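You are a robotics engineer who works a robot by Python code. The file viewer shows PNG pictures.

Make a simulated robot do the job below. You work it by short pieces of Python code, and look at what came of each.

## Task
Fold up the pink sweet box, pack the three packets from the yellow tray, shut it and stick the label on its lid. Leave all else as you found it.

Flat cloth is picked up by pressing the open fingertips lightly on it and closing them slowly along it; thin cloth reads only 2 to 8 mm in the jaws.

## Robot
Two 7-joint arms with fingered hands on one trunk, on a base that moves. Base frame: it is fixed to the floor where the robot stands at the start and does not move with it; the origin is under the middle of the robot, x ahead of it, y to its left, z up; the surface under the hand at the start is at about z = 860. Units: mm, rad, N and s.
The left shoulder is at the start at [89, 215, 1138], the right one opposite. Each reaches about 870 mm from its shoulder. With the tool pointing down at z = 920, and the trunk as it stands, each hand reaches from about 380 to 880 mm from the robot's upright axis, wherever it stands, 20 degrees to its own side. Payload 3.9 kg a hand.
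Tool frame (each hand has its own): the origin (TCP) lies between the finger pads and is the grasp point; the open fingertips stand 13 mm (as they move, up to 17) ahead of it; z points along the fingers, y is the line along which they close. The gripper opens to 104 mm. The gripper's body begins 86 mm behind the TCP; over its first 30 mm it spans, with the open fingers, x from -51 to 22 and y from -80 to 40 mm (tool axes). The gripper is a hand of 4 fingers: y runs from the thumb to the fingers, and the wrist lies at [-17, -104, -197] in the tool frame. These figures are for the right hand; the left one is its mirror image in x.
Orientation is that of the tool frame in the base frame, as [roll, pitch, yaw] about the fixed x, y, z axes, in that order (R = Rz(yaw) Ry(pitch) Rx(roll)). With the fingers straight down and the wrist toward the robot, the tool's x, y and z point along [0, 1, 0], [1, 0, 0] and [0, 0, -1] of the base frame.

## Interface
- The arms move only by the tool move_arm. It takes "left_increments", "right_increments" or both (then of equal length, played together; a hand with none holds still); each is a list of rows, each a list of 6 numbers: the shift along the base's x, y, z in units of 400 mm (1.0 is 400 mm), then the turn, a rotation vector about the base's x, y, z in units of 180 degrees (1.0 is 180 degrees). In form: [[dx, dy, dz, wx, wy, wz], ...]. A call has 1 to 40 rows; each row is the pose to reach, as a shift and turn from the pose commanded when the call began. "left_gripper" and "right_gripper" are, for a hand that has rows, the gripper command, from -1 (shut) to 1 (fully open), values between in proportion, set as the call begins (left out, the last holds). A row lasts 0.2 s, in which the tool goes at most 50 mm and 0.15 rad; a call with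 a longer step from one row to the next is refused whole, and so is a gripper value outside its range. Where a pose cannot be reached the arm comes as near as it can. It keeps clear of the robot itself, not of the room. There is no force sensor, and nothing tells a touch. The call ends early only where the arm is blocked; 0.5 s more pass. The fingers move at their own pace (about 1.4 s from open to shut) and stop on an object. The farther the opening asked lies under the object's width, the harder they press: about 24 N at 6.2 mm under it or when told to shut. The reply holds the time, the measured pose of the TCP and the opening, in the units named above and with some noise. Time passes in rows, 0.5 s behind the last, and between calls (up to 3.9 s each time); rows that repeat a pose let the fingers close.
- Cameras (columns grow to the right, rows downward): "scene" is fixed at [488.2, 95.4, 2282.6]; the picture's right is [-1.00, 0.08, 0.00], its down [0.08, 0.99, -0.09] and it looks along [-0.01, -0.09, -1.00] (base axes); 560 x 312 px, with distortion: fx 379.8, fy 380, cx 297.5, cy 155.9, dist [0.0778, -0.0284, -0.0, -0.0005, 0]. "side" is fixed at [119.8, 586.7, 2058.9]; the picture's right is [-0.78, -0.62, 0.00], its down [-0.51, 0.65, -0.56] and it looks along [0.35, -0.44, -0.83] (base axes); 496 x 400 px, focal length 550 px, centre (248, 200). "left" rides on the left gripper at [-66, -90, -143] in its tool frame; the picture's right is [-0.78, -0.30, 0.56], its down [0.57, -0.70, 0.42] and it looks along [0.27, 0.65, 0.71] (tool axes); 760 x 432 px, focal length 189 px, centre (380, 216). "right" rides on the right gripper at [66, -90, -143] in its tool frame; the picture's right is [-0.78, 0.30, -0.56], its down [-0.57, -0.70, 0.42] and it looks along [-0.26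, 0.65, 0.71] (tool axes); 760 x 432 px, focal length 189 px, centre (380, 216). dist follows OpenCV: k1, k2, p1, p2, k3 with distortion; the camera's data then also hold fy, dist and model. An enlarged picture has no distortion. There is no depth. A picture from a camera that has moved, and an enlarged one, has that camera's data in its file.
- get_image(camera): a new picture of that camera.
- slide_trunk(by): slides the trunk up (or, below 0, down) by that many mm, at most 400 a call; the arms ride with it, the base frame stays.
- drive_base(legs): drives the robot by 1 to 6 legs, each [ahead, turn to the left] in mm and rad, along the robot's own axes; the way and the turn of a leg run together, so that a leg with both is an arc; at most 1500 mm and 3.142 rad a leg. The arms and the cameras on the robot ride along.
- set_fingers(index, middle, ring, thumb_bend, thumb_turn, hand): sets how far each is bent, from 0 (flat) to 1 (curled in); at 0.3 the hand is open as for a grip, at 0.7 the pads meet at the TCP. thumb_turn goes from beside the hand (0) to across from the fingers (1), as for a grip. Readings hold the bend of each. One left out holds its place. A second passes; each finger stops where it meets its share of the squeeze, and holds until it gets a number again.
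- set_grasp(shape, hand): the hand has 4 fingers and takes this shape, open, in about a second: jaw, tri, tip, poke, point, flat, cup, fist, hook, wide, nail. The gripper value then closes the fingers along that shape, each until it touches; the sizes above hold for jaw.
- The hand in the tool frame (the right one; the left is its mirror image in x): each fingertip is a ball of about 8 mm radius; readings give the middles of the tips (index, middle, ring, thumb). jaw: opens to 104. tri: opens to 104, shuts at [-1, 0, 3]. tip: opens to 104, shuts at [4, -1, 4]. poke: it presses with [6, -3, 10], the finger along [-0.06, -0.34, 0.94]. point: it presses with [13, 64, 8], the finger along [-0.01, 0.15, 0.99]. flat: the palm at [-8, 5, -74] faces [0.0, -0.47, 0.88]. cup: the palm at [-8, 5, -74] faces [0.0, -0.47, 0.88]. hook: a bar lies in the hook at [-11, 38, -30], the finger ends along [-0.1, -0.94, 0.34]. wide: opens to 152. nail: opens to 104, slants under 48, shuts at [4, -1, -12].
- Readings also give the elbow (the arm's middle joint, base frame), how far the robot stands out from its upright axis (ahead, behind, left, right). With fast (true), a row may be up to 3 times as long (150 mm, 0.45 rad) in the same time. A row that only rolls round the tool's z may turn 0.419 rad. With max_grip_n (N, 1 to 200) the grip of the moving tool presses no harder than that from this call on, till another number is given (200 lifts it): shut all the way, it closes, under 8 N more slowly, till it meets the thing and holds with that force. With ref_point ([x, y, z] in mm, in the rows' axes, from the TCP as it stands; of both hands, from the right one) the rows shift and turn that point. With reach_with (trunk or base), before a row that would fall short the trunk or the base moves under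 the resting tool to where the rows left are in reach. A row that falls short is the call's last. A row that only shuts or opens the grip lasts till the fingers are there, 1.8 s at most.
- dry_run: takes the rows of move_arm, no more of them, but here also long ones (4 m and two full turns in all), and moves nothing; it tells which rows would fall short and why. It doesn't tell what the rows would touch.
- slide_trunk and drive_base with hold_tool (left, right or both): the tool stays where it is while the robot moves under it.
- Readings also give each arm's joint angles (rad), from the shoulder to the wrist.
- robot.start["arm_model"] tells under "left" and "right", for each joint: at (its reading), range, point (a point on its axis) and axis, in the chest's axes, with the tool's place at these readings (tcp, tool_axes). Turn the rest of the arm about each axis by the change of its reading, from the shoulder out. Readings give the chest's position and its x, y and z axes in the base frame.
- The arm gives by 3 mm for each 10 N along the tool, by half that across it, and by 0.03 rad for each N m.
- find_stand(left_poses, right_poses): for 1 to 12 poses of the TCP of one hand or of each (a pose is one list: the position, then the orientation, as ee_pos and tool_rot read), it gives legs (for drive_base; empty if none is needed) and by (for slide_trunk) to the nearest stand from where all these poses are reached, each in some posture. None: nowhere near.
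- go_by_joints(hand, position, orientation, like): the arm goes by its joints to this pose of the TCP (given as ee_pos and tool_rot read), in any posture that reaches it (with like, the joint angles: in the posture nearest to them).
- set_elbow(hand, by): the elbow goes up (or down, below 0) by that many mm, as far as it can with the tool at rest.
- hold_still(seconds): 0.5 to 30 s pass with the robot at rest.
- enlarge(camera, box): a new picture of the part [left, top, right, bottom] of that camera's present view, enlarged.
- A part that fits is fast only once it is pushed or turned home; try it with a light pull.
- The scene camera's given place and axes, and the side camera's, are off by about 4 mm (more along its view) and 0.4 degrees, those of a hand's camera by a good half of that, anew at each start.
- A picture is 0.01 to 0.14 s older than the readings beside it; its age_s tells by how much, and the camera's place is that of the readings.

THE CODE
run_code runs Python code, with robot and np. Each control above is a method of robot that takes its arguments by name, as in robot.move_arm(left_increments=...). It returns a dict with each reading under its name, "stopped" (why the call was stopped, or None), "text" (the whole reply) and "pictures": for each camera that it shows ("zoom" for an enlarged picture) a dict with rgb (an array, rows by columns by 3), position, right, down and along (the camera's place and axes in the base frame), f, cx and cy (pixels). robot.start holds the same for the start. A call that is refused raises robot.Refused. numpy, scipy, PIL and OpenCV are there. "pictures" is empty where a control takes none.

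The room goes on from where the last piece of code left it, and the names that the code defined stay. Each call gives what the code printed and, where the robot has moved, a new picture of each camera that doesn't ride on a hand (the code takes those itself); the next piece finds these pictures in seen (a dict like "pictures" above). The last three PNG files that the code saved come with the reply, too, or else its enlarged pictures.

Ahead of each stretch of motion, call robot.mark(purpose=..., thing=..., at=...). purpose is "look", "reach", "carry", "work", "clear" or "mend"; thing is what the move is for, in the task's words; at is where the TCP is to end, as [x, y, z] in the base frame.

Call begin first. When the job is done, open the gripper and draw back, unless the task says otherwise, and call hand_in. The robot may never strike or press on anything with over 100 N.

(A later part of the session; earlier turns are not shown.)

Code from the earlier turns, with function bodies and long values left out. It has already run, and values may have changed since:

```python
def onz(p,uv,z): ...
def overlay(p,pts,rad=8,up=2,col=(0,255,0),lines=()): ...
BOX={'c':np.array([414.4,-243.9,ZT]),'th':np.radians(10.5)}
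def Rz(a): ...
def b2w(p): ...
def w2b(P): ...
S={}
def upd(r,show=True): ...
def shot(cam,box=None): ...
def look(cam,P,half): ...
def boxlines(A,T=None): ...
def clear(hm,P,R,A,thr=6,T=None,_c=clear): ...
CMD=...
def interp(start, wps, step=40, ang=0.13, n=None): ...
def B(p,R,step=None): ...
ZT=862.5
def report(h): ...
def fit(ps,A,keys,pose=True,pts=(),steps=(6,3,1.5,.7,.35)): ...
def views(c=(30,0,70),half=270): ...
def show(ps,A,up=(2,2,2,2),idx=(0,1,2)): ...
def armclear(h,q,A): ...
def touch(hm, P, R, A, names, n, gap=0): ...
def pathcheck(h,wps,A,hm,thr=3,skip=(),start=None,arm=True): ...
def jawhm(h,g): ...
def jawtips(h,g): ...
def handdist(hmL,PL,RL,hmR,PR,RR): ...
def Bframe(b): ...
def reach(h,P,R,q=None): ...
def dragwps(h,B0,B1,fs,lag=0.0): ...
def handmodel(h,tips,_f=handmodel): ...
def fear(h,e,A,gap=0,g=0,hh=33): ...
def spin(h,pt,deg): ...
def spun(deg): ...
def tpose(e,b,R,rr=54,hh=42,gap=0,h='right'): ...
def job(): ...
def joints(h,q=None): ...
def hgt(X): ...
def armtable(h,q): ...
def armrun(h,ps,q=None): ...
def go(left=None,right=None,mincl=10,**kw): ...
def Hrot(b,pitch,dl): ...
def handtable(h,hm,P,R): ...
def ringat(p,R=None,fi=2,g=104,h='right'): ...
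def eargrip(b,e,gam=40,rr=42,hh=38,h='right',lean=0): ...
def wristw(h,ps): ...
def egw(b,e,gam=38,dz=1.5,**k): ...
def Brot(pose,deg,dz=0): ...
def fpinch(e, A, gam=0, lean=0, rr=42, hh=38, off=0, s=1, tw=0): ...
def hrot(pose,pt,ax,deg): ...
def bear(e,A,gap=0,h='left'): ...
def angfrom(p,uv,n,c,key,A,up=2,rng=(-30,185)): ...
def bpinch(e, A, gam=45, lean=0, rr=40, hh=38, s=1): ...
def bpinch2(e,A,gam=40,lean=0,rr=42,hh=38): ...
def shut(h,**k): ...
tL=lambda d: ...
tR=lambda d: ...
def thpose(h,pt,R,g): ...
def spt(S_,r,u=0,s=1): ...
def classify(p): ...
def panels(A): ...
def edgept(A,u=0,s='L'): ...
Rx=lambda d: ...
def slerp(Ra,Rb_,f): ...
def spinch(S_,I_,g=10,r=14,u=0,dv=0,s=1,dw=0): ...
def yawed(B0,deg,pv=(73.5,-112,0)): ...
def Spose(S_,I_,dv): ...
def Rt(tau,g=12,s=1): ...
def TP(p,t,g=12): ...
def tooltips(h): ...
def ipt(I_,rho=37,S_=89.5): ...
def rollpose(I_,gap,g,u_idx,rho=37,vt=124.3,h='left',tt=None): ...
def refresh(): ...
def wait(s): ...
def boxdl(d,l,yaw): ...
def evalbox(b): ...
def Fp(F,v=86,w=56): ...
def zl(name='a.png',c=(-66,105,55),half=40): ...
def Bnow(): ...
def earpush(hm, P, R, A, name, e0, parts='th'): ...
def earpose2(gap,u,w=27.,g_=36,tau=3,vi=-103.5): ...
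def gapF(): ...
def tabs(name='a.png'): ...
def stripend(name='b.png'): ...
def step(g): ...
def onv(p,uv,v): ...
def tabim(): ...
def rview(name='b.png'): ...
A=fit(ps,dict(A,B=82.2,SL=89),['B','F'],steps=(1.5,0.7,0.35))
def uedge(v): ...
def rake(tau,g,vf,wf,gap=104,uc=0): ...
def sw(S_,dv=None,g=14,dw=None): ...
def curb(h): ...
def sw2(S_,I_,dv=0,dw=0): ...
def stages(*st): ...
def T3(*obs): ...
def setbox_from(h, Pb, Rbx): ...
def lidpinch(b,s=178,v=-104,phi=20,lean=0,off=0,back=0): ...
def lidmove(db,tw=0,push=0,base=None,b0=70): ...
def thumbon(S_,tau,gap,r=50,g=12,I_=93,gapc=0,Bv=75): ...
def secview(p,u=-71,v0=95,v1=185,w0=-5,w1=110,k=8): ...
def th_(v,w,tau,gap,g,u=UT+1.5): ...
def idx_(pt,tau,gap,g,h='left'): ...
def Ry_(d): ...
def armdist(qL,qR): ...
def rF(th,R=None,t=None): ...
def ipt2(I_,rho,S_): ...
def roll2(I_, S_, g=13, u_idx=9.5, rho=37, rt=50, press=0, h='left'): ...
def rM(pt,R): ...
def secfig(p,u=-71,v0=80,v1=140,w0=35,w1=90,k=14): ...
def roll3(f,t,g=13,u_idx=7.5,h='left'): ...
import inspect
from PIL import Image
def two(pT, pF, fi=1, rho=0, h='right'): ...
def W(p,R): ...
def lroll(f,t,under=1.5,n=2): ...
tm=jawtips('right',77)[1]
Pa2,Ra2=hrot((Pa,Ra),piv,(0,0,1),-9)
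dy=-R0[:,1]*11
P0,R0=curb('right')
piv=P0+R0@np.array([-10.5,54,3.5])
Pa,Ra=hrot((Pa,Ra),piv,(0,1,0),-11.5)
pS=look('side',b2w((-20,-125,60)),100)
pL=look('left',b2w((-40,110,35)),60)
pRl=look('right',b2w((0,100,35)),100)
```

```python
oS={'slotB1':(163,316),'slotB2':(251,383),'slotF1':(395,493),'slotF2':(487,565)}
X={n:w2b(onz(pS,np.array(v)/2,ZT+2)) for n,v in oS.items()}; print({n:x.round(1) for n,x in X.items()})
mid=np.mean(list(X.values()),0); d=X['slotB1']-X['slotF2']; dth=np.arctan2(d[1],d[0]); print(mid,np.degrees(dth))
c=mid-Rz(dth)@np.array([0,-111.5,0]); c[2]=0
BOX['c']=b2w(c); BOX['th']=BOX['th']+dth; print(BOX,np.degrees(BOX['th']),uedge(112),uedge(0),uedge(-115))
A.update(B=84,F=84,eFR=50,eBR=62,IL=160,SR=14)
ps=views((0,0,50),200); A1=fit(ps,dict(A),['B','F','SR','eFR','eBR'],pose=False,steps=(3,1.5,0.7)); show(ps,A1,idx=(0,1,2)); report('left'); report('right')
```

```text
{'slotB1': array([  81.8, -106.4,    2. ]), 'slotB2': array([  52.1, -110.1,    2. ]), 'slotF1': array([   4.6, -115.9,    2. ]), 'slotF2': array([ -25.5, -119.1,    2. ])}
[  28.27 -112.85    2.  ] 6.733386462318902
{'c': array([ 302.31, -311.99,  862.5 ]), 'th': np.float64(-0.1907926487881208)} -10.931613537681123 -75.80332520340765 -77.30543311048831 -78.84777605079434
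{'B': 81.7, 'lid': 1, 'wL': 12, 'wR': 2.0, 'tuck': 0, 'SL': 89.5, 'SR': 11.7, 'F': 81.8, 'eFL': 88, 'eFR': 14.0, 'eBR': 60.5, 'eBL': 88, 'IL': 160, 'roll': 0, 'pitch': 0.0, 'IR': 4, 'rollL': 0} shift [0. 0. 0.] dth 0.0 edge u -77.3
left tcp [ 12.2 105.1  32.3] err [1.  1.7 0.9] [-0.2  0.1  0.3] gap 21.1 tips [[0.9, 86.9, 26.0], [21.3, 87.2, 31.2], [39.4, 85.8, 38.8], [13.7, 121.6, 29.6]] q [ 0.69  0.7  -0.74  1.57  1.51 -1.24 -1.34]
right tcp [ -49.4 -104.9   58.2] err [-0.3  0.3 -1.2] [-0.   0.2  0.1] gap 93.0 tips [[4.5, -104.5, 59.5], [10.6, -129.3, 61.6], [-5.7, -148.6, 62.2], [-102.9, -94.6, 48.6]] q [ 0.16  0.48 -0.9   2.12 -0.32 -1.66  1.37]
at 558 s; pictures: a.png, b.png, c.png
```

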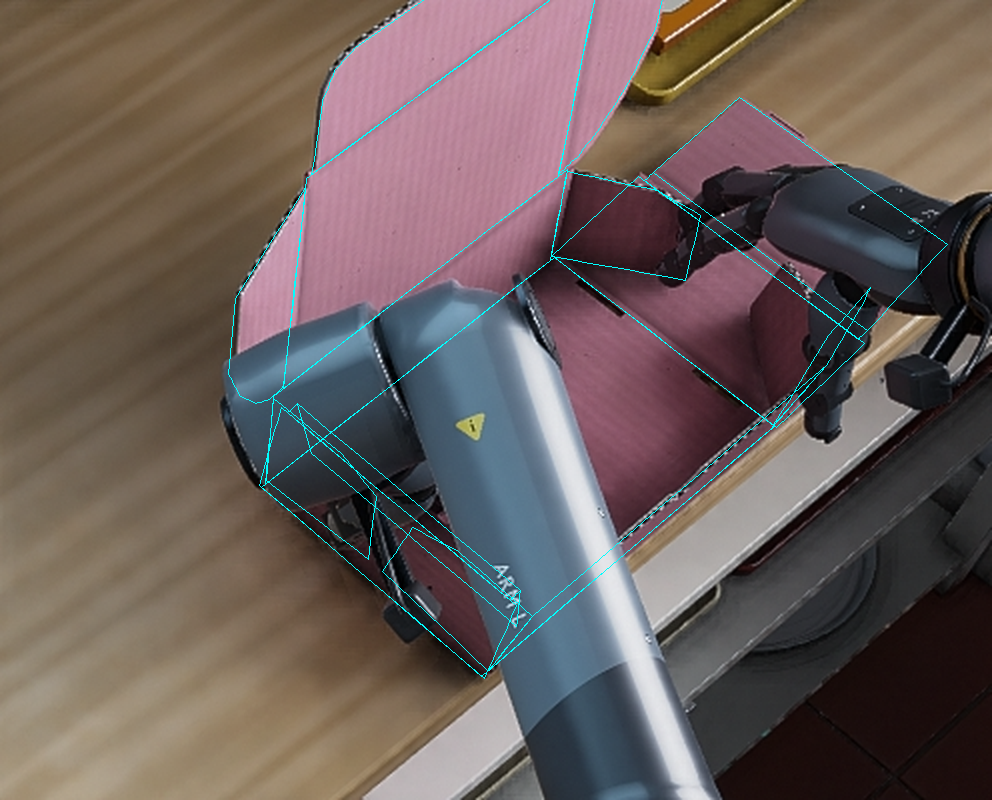

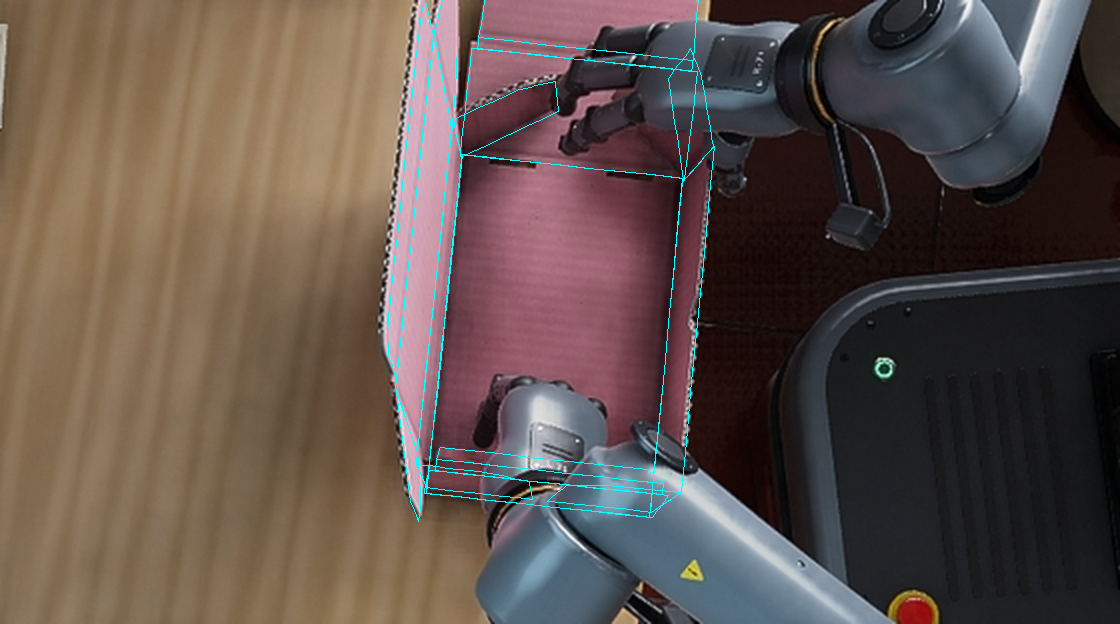

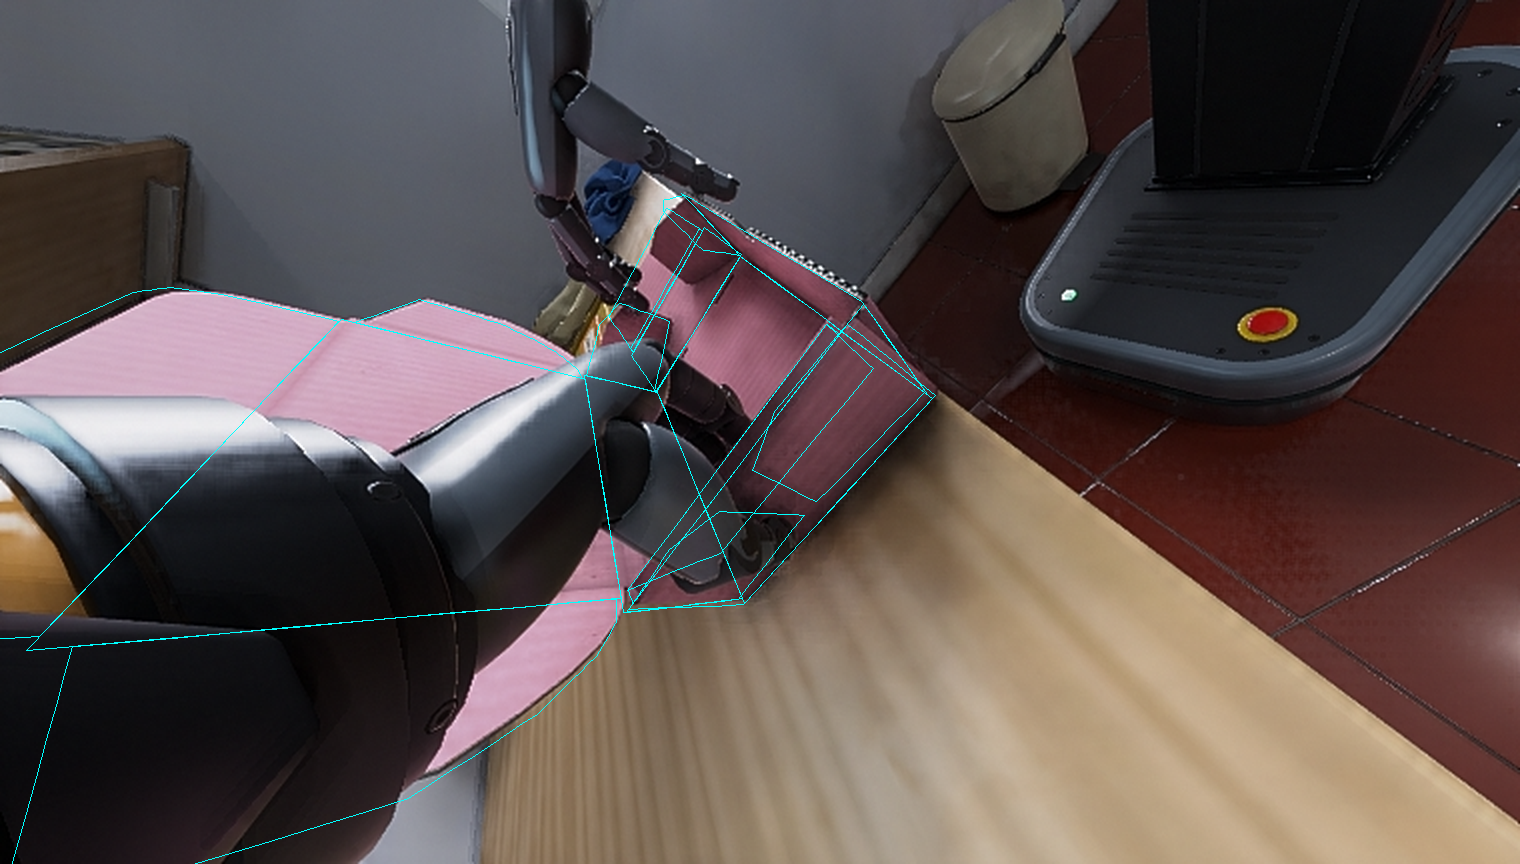

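```python
BOX['c']=b2w((0,-3.2,0))   # right crease at -115, left crease at about 117.5
A.update(B=82,F=82,SR=12,eFR=48,eBR=60,IL=160)
pS=look('side',b2w((0,-160,40)),120); pD=look('scene',b2w((0,-160,40)),120); pR=shot('right')
overlay(pS,[],up=2,lines=boxlines(A)).save('a.png'); overlay(pD,[],up=3,lines=boxlines(A)).save('b.png'); overlay(pR,[],up=2,lines=boxlines(A)).save('c.png')
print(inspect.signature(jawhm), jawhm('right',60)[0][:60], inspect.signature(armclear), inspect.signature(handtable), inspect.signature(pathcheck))
```

```text
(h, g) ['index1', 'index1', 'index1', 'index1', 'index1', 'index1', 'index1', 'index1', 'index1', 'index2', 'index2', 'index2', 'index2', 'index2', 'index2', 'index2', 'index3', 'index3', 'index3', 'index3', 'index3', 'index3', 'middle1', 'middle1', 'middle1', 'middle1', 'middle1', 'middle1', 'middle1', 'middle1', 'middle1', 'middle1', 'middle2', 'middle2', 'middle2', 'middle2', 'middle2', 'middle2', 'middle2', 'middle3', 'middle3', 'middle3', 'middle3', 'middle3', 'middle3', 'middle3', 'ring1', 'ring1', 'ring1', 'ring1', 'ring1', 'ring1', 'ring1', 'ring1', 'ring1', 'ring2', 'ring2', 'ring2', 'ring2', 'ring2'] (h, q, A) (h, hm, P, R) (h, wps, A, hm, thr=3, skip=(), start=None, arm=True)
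at 558 s; pictures: a.png, b.png, c.png
```

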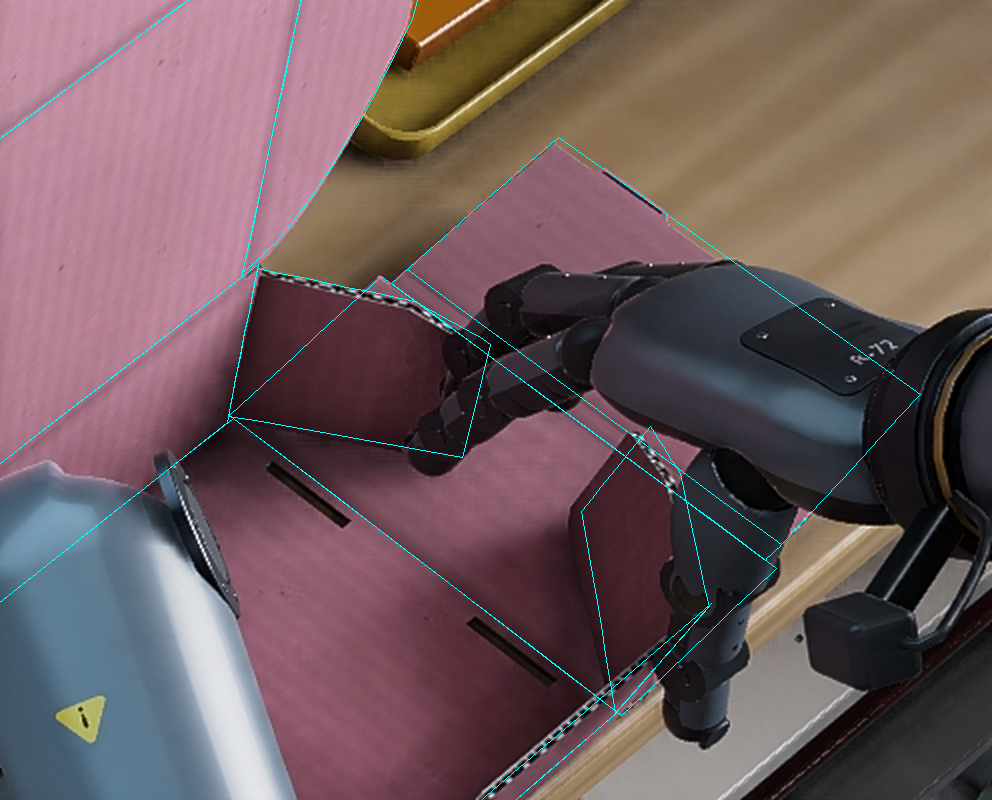

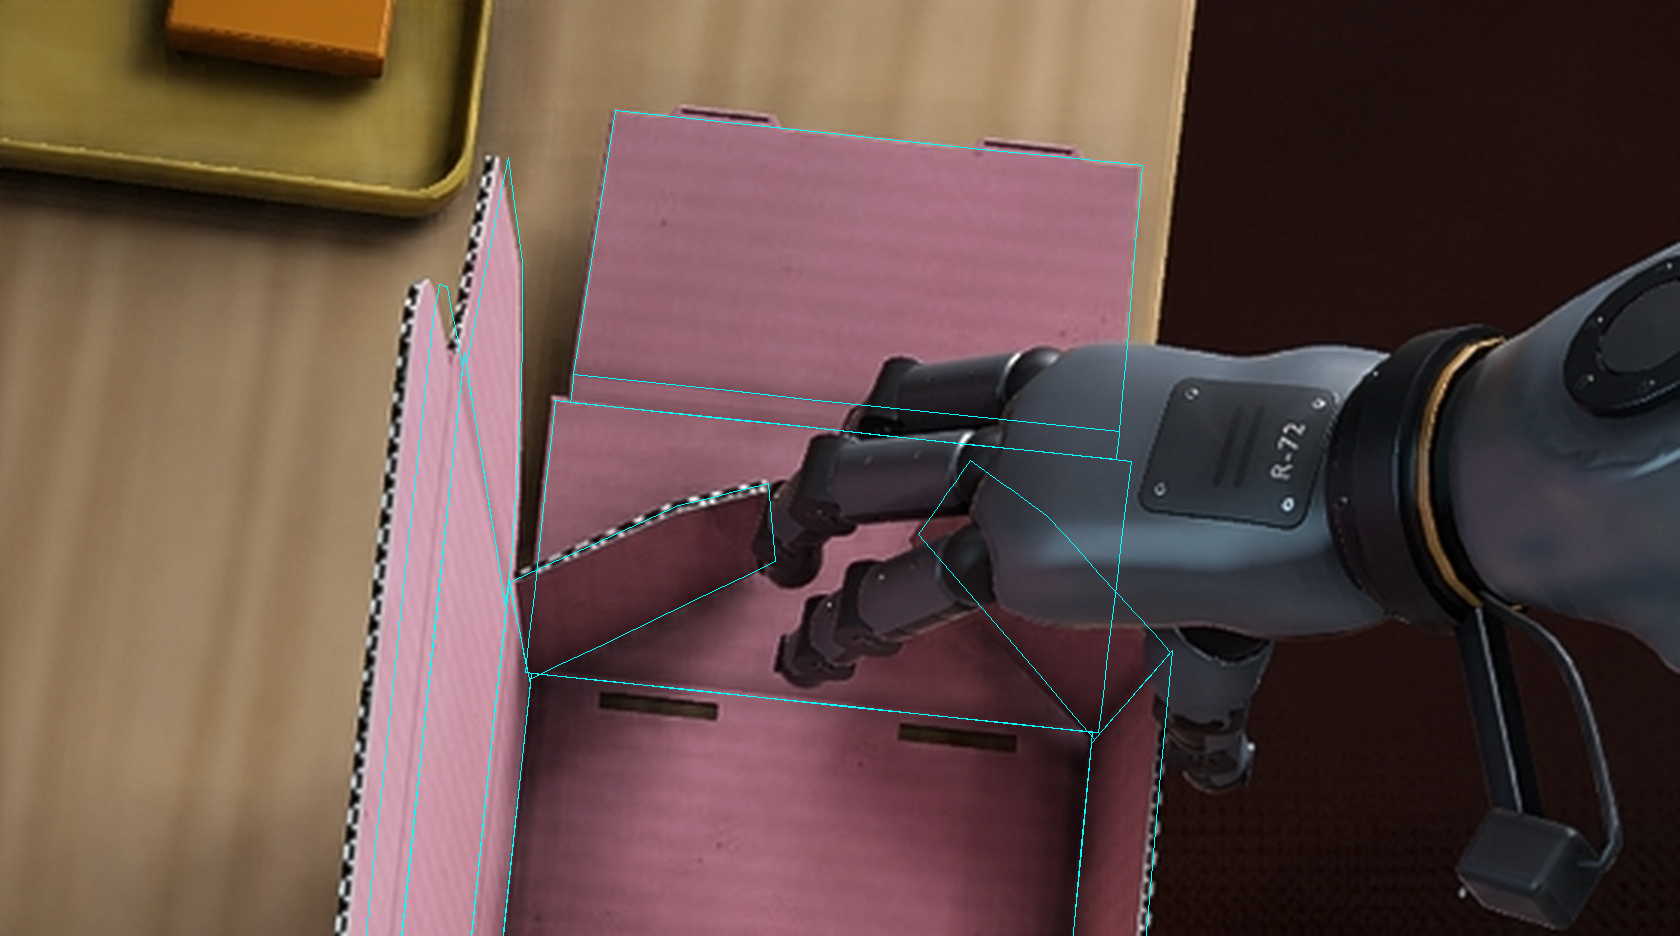

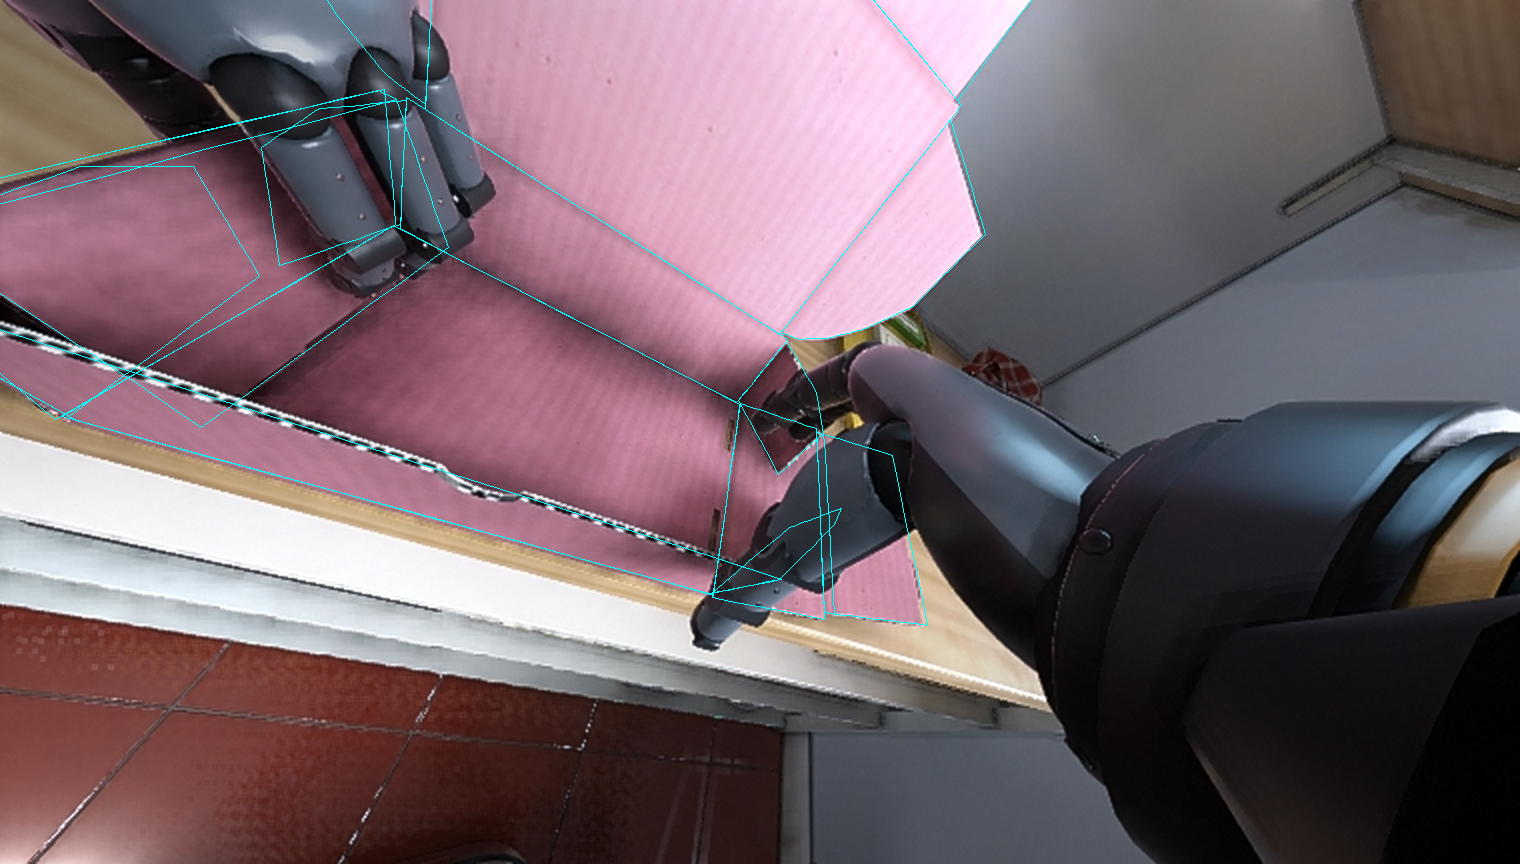

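```python
A.update(eFR=53,eBR=60)
def chk(h,P,R,gap,A_,thr=8): return {k:round(v,1) for k,v in clear(jawhm(h,gap),P,R,A_,thr).items()}
for pT,pF,e in (((-46,-157,95),(46,-152,95),None),((-46,-157,44),(46,-152,44),None),((-46,-121,44),(46,-121,44),90),((-43,-66,44),(43,-66,44),135),((-63,-62,44),(57,-62,44),170)):
    P,R,gap=two(pT,pF,0,0); A_=dict(A) if e is None else dict(A,eFR=e,eBR=e,SR=33)
    print(P.round(1),gap,chk('right',P,R,gap,A_))
P0,R0=curb('right'); print(P0,R0.round(2))
wps=[B(P0+[0,-3,42],R0)]+[B(*two(a,b,0,0)[:2]) for a,b in (((-46,-157,95),(46,-152,95)),((-46,-157,44),(46,-152,44)),((-46,-66,44),(46,-66,44)))]
print(armrun('right',interp(CMD['right'],wps,40,0.2)))
print(handdist(jawhm('left',21),*curb('left'),jawhm('right',104),*two((-63,-62,44),(57,-62,44),0,0)[:2]))
```

```text
[  -0.1 -159.9   98.1] 75.5 {}
[  -0.1 -159.9   47.1] 75.5 {'th2-eFR': 3.6, 'th3-eFR': 5.8, 'index2-eBR': 7.2}
[  -0.4 -126.4   47.1] 75.25 {'th2-eFR': -4.0, 'th3-eFR': -1.8, 'index2-eBR': -1.4, 'index3-eBR': 0.6, 'ring3-SR': 2.8, 'ring3-stR': 3.0, 'ring3-IR': 5.8}
[ -0.4 -71.3  47.4] 69.25 {'th2-eFR': -1.4, 'th3-eFR': -2.1, 'index2-eBR': -2.1, 'index3-eBR': -1.4, 'middle2-eBR': -1.9, 'middle3-eBR': -0.0}
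[ -3.4 -68.   46. ] 104.0 {'th3-F': 7.4, 'th2-eFR': 5.8, 'th3-eFR': -1.6, 'index3-eBR': 5.0}
[ -49.16 -101.96   59.4 ] [[ 0.21  0.97  0.11]
 [ 0.98 -0.21  0.01]
 [ 0.03  0.11 -0.99]]
([(601, np.float64(0.3), 0), (594, np.float64(0.26), 0), (595, np.float64(0.33), 0), (225, np.float64(0.34), 0), (199, np.float64(0.39), 0), (174, np.float64(0.44), 0), (174, np.float64(0.49), 0), (174, np.float64(0.47), 0), (174, np.float64(0.45), 0)], array([ 0.18,  0.19, -0.69,  1.89, -0.32, -1.56,  1.03]))
(94, 'palm', 'cam')
at 558 s; pictures: none, as the robot has not moved
```

```python
robot.mark(purpose='work',thing='right ears of the box',at=b2w((-1,-68,50)).tolist())
P0,R0=curb('right')
w1=two((-46,-157,95),(46,-152,95),0,0); w2=two((-46,-157,47),(46,-152,47),0,0); w3=two((-46,-125,47),(46,-125,47),0,0); w4=two((-46,-64,47),(46,-64,47),0,0)
r=go(right=[B(P0+[0,-3,44],R0),B(*w1[:2]),B(*w2[:2],25),B(*w3[:2],16),B(*w4[:2],21)],rg=73)
pS=look('side',b2w((0,-100,50)),130); Image.fromarray(pS['rgb']).resize((992,800)).save('a.png')
pD=look('scene',b2w((0,-100,50)),130); Image.fromarray(pD['rgb']).resize((1120,624)).save('b.png')
```

```text
right arm over table 177 margin 0.26
t 560.8 rows 11
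right tcp [  0.5 -71.9  48.3] err [ 1.  -2.5 -1.9] [-0.   0.1 -0.5] gap 49.4 tips [[35.4, -66.7, 45.2], [37.1, -88.0, 46.0], [40.6, -110.0, 49.3], [-24.4, -67.3, 43.7]] q [ 0.31  0.38 -0.82  1.92 -0.15 -1.61  1.23]
at 561 s; pictures: scene, side, a.png, b.png
```

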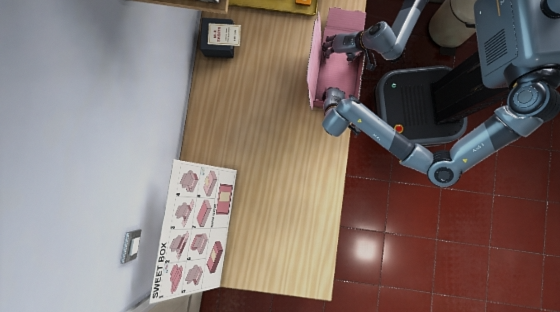

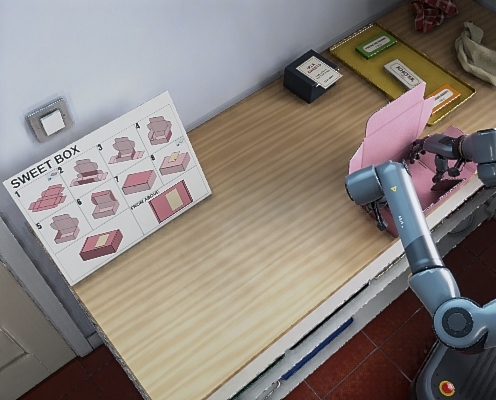

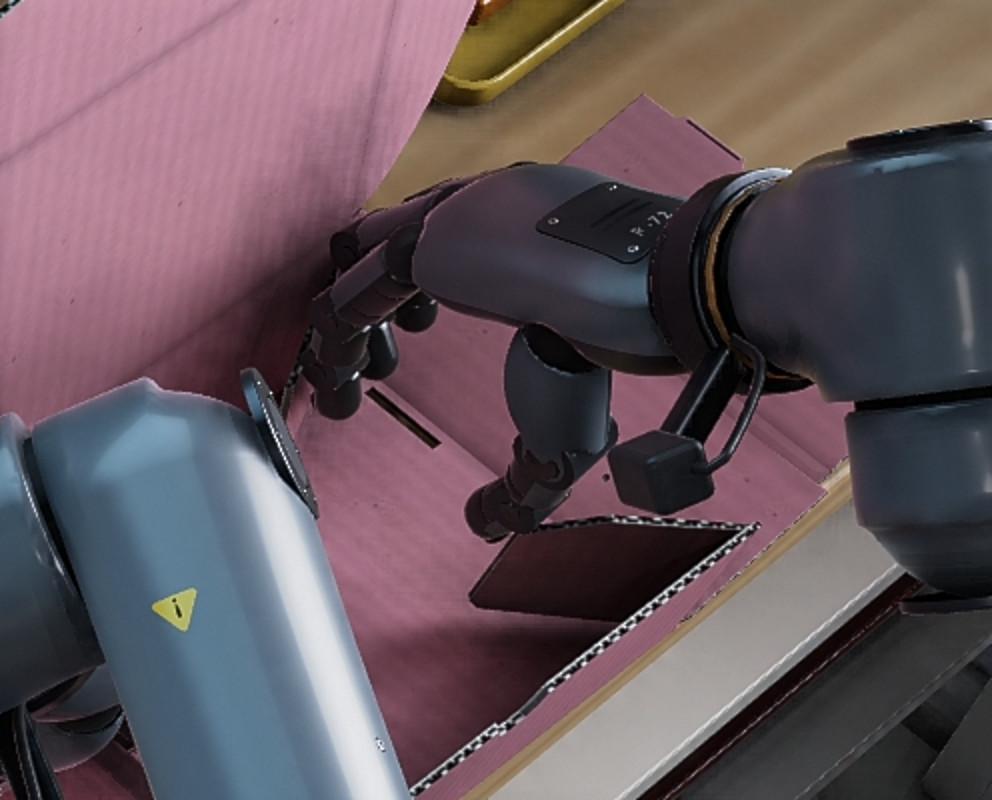

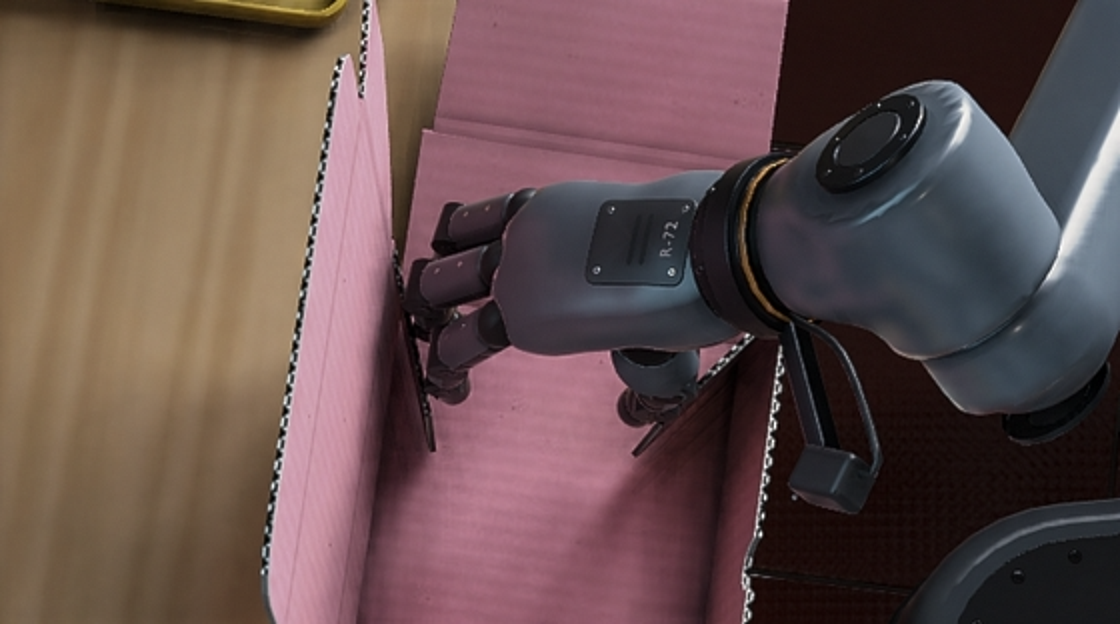

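```python
P0,R0=curb('right')
r=go(right=[B(P0+[-3,2,0],R0,1),B(P0+[-4,3,0],R0,0.5)],rg=104,hold=2)
pS=look('side',b2w((0,-100,50)),130); Image.fromarray(pS['rgb']).resize((992,800)).save('a.png')
pD=look('scene',b2w((0,-100,50)),130); Image.fromarray(pD['rgb']).resize((1120,624)).save('b.png'); print(S['right_bend'])
```

```text
right arm over table 177 margin 0.4
t 565.1 rows 9
right tcp [ -5.7 -67.1  48.9] err [-1.2 -0.7 -1.2] [-0.1  0.1 -0.3] gap 103.3 tips [[54.0, -62.9, 48.1], [52.6, -85.4, 46.7], [49.4, -109.0, 49.3], [-64.4, -59.3, 46.6]] q [ 0.31  0.38 -0.84  1.93 -0.15 -1.62  1.25]
[0.29, 0.3, 0.3, 0.3, 0.98]
at 565 s; pictures: scene, side, a.png, b.png
```

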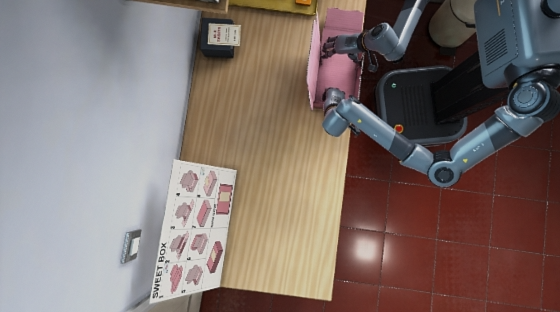

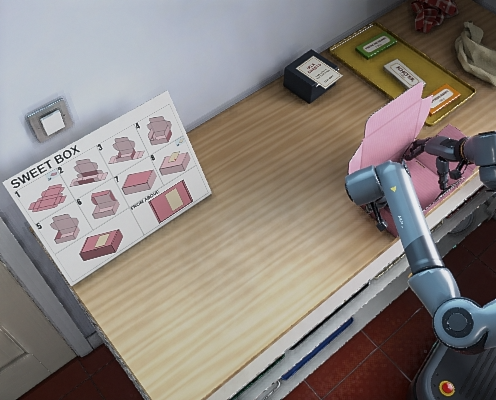

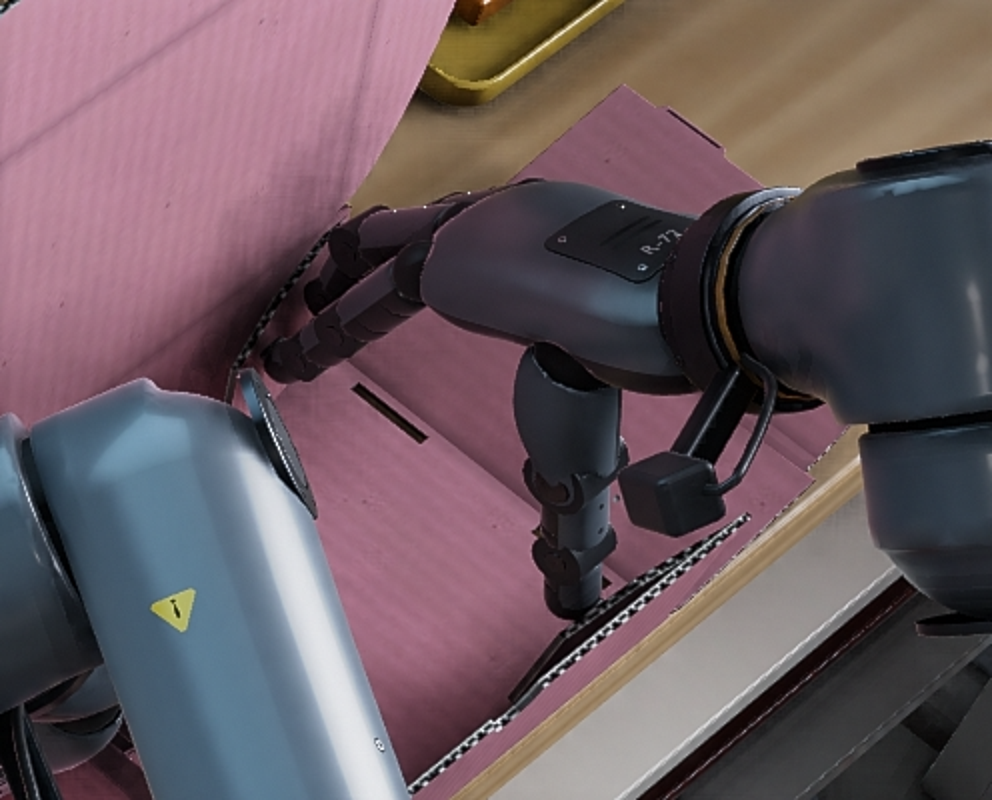

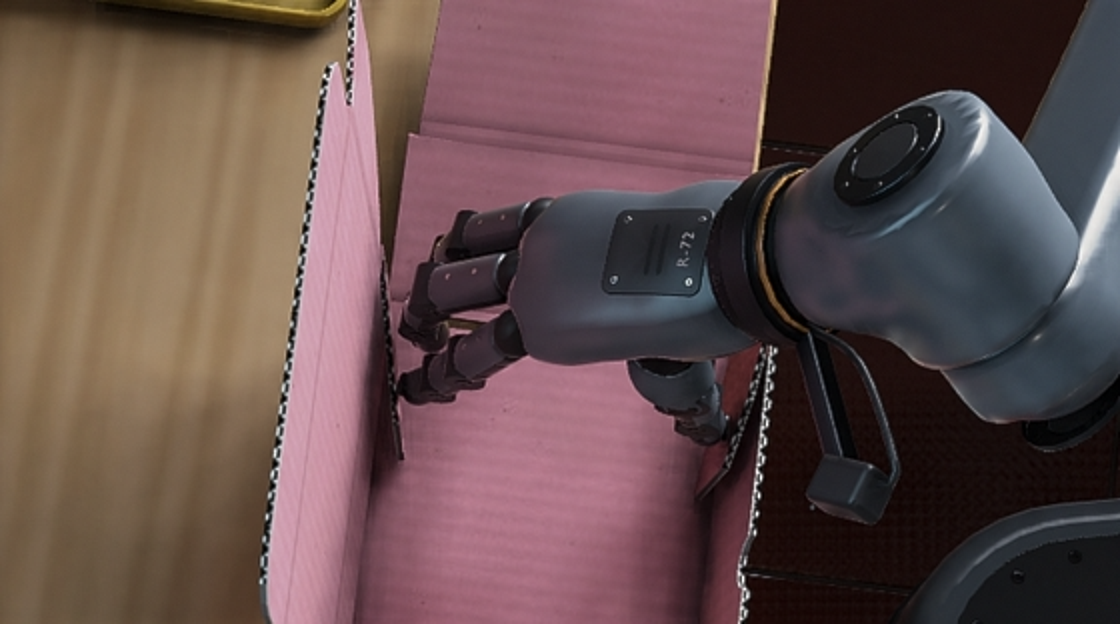

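```python
def geo(S_,I_,f1=0.5):
    a,b,c=np.radians([S_,S_+I_*f1,S_+I_]); h1=np.array([115+68*np.cos(a),1.3+68*np.sin(a)]); h2=h1+6.5*np.array([np.cos(b),np.sin(b)])
    return h1,h2,np.array([np.cos(c),np.sin(c)]),np.array([np.sin(c),-np.cos(c)])
def fpose(S_,I_,tau,gap,rho=52,g=0,um=2,off=8.0):
    h1,h2,d,n=geo(S_,I_); f=h2+rho*d+off*n; R=Rt(tau,g,-1)
    return np.array([um,-f[0],f[1]])-R@jawtips('right',gap)[1],R
def epose(S_,tau,gap,below=14,g=0,um=2,gapc=0):
    h1,h2,d,n=geo(S_,3); tip=h2+66.2*d; R=Rt(tau,g,-1); P=np.array([um,-tip[0],tip[1]-below])-R@jawtips('right',gap)[1]
    return touch(jawhm('right',gap),P,R,dict(A,SR=S_,IR=3),['IR'],np.array([0,-1.,0]),gapc),R
A.update(eFR=84,eBR=82,SR=33,IR=3)
GP=62
for g in (0,-10,10):
    q=np.array(S['right_joint angles']); P0,R0=curb('right')
    e0=epose(33,22,GP,g=g,gapc=12)
    wps=[B(P0+[3,-35,12],R0),B(P0+[3,-70,60],R0),B(e0[0]+[0,25,60],slerp(R0,e0[1],0.8)),B(e0[0]+[0,-4,25],e0[1]),B(*e0)]+[B(*epose(s,t,GP,g=g)) for s,t in ((40,24),(55,28),(70,30))]+[B(*fpose(s,i,t,GP,g=g)) for s,i,t in ((90,3,30),(90,30,30),(90,60,30),(86,90,28),(75,125,19))]
    ps_=interp(CMD['right'],wps,40,0.2); o,q=armrun('right',ps_); print(g,[ (x[0],float(x[1])) for x in o][::2],q.round(2))
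for s,t in ((33,22),(40,24),(55,28),(70,30),(85,30)):
    P,R=epose(s,t,GP); tt=P+jawtips('right',GP)@R.T; print(s,tt[1].round(1),tt[3].round(1),chk('right',P,R,GP,dict(A,SR=s),2),handtable('right',jawhm('right',GP),P,R))
for s,i,t in ((90,3,30),(90,30,30),(90,60,30),(86,90,28),(75,125,19)):
    P,R=fpose(s,i,t,GP); tt=P+jawtips('right',GP)@R.T; print(s,i,tt[1].round(1),tt[3].round(1),chk('right',P,R,GP,dict(A,SR=s,IR=i),3))
```

```text
0 [(189, 0.39), (237, 0.3), (262, 0.2), (240, 0.18), (222, 0.31), (186, 0.59), (138, 0.7), (153, 0.7), (165, 0.62), (166, 0.59), (135, 0.64)] [ 0.22  0.74 -0.35  1.89  1.54 -1.11 -0.93]
-10 [(189, 0.39), (237, 0.3), (254, 0.21), (246, 0.2), (230, 0.31), (210, 0.55), (159, 0.51), (139, 0.55), (157, 0.61), (165, 0.68), (145, 0.75), (141, 0.76)] [ 0.33  0.73 -0.37  1.74  1.68 -1.24 -0.92]
10 [(189, 0.39), (237, 0.3), (260, 0.19), (244, 0.15), (222, 0.23), (184, 0.48), (123, 0.66), (141, 0.57), (155, 0.49), (155, 0.46), (122, 0.52)] [ 0.13  0.78 -0.38  2.01  1.4  -0.93 -0.94]
33 [   2.  -240.5   66.9] [  -8.6 -313.6   39.8] {'index2-IR': 0.8, 'index3-IR': 1.1, 'middle2-IR': 0.1, 'middle3-IR': 0.7, 'ring3-IR': 1.2} -331
40 [   2.  -229.2   80.5] [  -8.6 -301.4   50.8] {'index2-IR': 0.8, 'index3-IR': 1.0, 'middle2-IR': 0.1, 'middle3-IR': 0.7, 'ring3-IR': 1.1} -320
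55 [   2.  -200.2  104.6] [  -8.6 -270.1   70. ] {'index2-IR': 0.8, 'index3-IR': 0.7, 'middle2-IR': 0.1, 'middle3-IR': 0.5, 'ring3-IR': 0.9} -301
70 [   2.  -166.4  120.7] [  -8.6 -235.1   83.7] {'index2-IR': 0.8, 'index3-IR': 0.6, 'middle2-IR': 0.0, 'middle3-IR': 0.4, 'ring3-IR': 0.9} -287
85 [   2.  -132.   127.7] [  -8.6 -200.7   90.7] {'index3-IR': 0.0, 'middle2-IR': 1.7, 'middle3-IR': 0.4, 'ring3-IR': 1.5} -280
90 3 [   2.  -120.1  128.1] [  -8.6 -188.8   91.1] {'index2-IR': 2.9, 'index3-IR': -0.8, 'middle2-IR': 2.2, 'middle3-IR': -0.4, 'ring3-IR': 1.0}
90 30 [  2.  -94.2 124.6] [  -8.6 -162.9   87.6] {'index3-IR': -1.1, 'middle3-IR': -0.9, 'ring3-IR': 1.7}
90 60 [  2.  -70.7 107.9] [  -8.6 -139.4   70.8] {'index3-IR': -1.3, 'middle3-IR': -1.3, 'ring3-IR': 1.9}
86 90 [  2.  -64.2  85.6] [  -8.6 -134.1   51.1] {'index3-IR': -1.3, 'middle3-IR': -1.5, 'ring3-IR': 1.6}
75 125 [  2.  -76.2  61.1] [  -8.6 -150.7   37.9] {'index3-IR': -1.1, 'middle3-IR': -1.4, 'ring3-IR': 1.4}
at 565 s; pictures: none, as the robot has not moved
```

```python
GR=-5; P0,R0=curb('right'); e0=epose(33,22,GP,g=GR,gapc=14)
wps=[B(P0+[2,-14,3],R0,7),B(P0+[4,-40,22],R0,20),B(P0+[4,-62,70],slerp(R0,e0[1],0.12)),B(e0[0]+[0,25,62],slerp(R0,e0[1],0.8)),B(e0[0]+[0,-3,24],e0[1])]
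for P,R in interp(CMD['right'],wps,40,0.2):
    Pb,Rb_=w2b(P),Rz(-BOX['th'])@R; c_=chk('right',Pb,Rb_,GP,dict(A,SR=36),8); c_={k:v for k,v in c_.items() if 'eBR' not in k and 'eFR' not in k}
    if c_: print(Pb.round(),c_)
robot.mark(purpose='reach',thing='right side wall of the box',at=b2w(e0[0]+[0,-3,24]).tolist())
r=go(right=wps,rg=GP,ang=0.14)
ps=views((0,-80,50),200); A1=fit(ps,dict(A),['SR','eFR','eBR','F','B'],pose=False,steps=(3,1.5,0.7)); show(ps,A1,idx=(0,1,3))
```

```text
right arm over table 161 margin 0.18
t 569.4 rows 19
right tcp [  -8.4 -298.    81.7] err [-0.2 -2.  -0.1] [-0.   0.  -0.1] gap 61.4 tips [[-18.9, -261.3, 93.6], [2.2, -259.5, 91.7], [24.1, -260.7, 93.7], [-8.1, -333.8, 64.3]] q [ 0.07  0.97 -0.01  1.7   1.98 -1.42 -1.24]
{'B': 82.0, 'lid': 1, 'wL': 12, 'wR': 2.0, 'tuck': 0, 'SL': 89.5, 'SR': 15.0, 'F': 82.0, 'eFL': 88, 'eFR': 87.8, 'eBR': 97.8, 'eBL': 88, 'IL': 160, 'roll': 0, 'pitch': 0.0, 'IR': 3, 'rollL': 0} shift [0. 0. 0.] dth 0.0 edge u -77.3
at 569 s; pictures: scene, side, a.png, b.png, c.png
```

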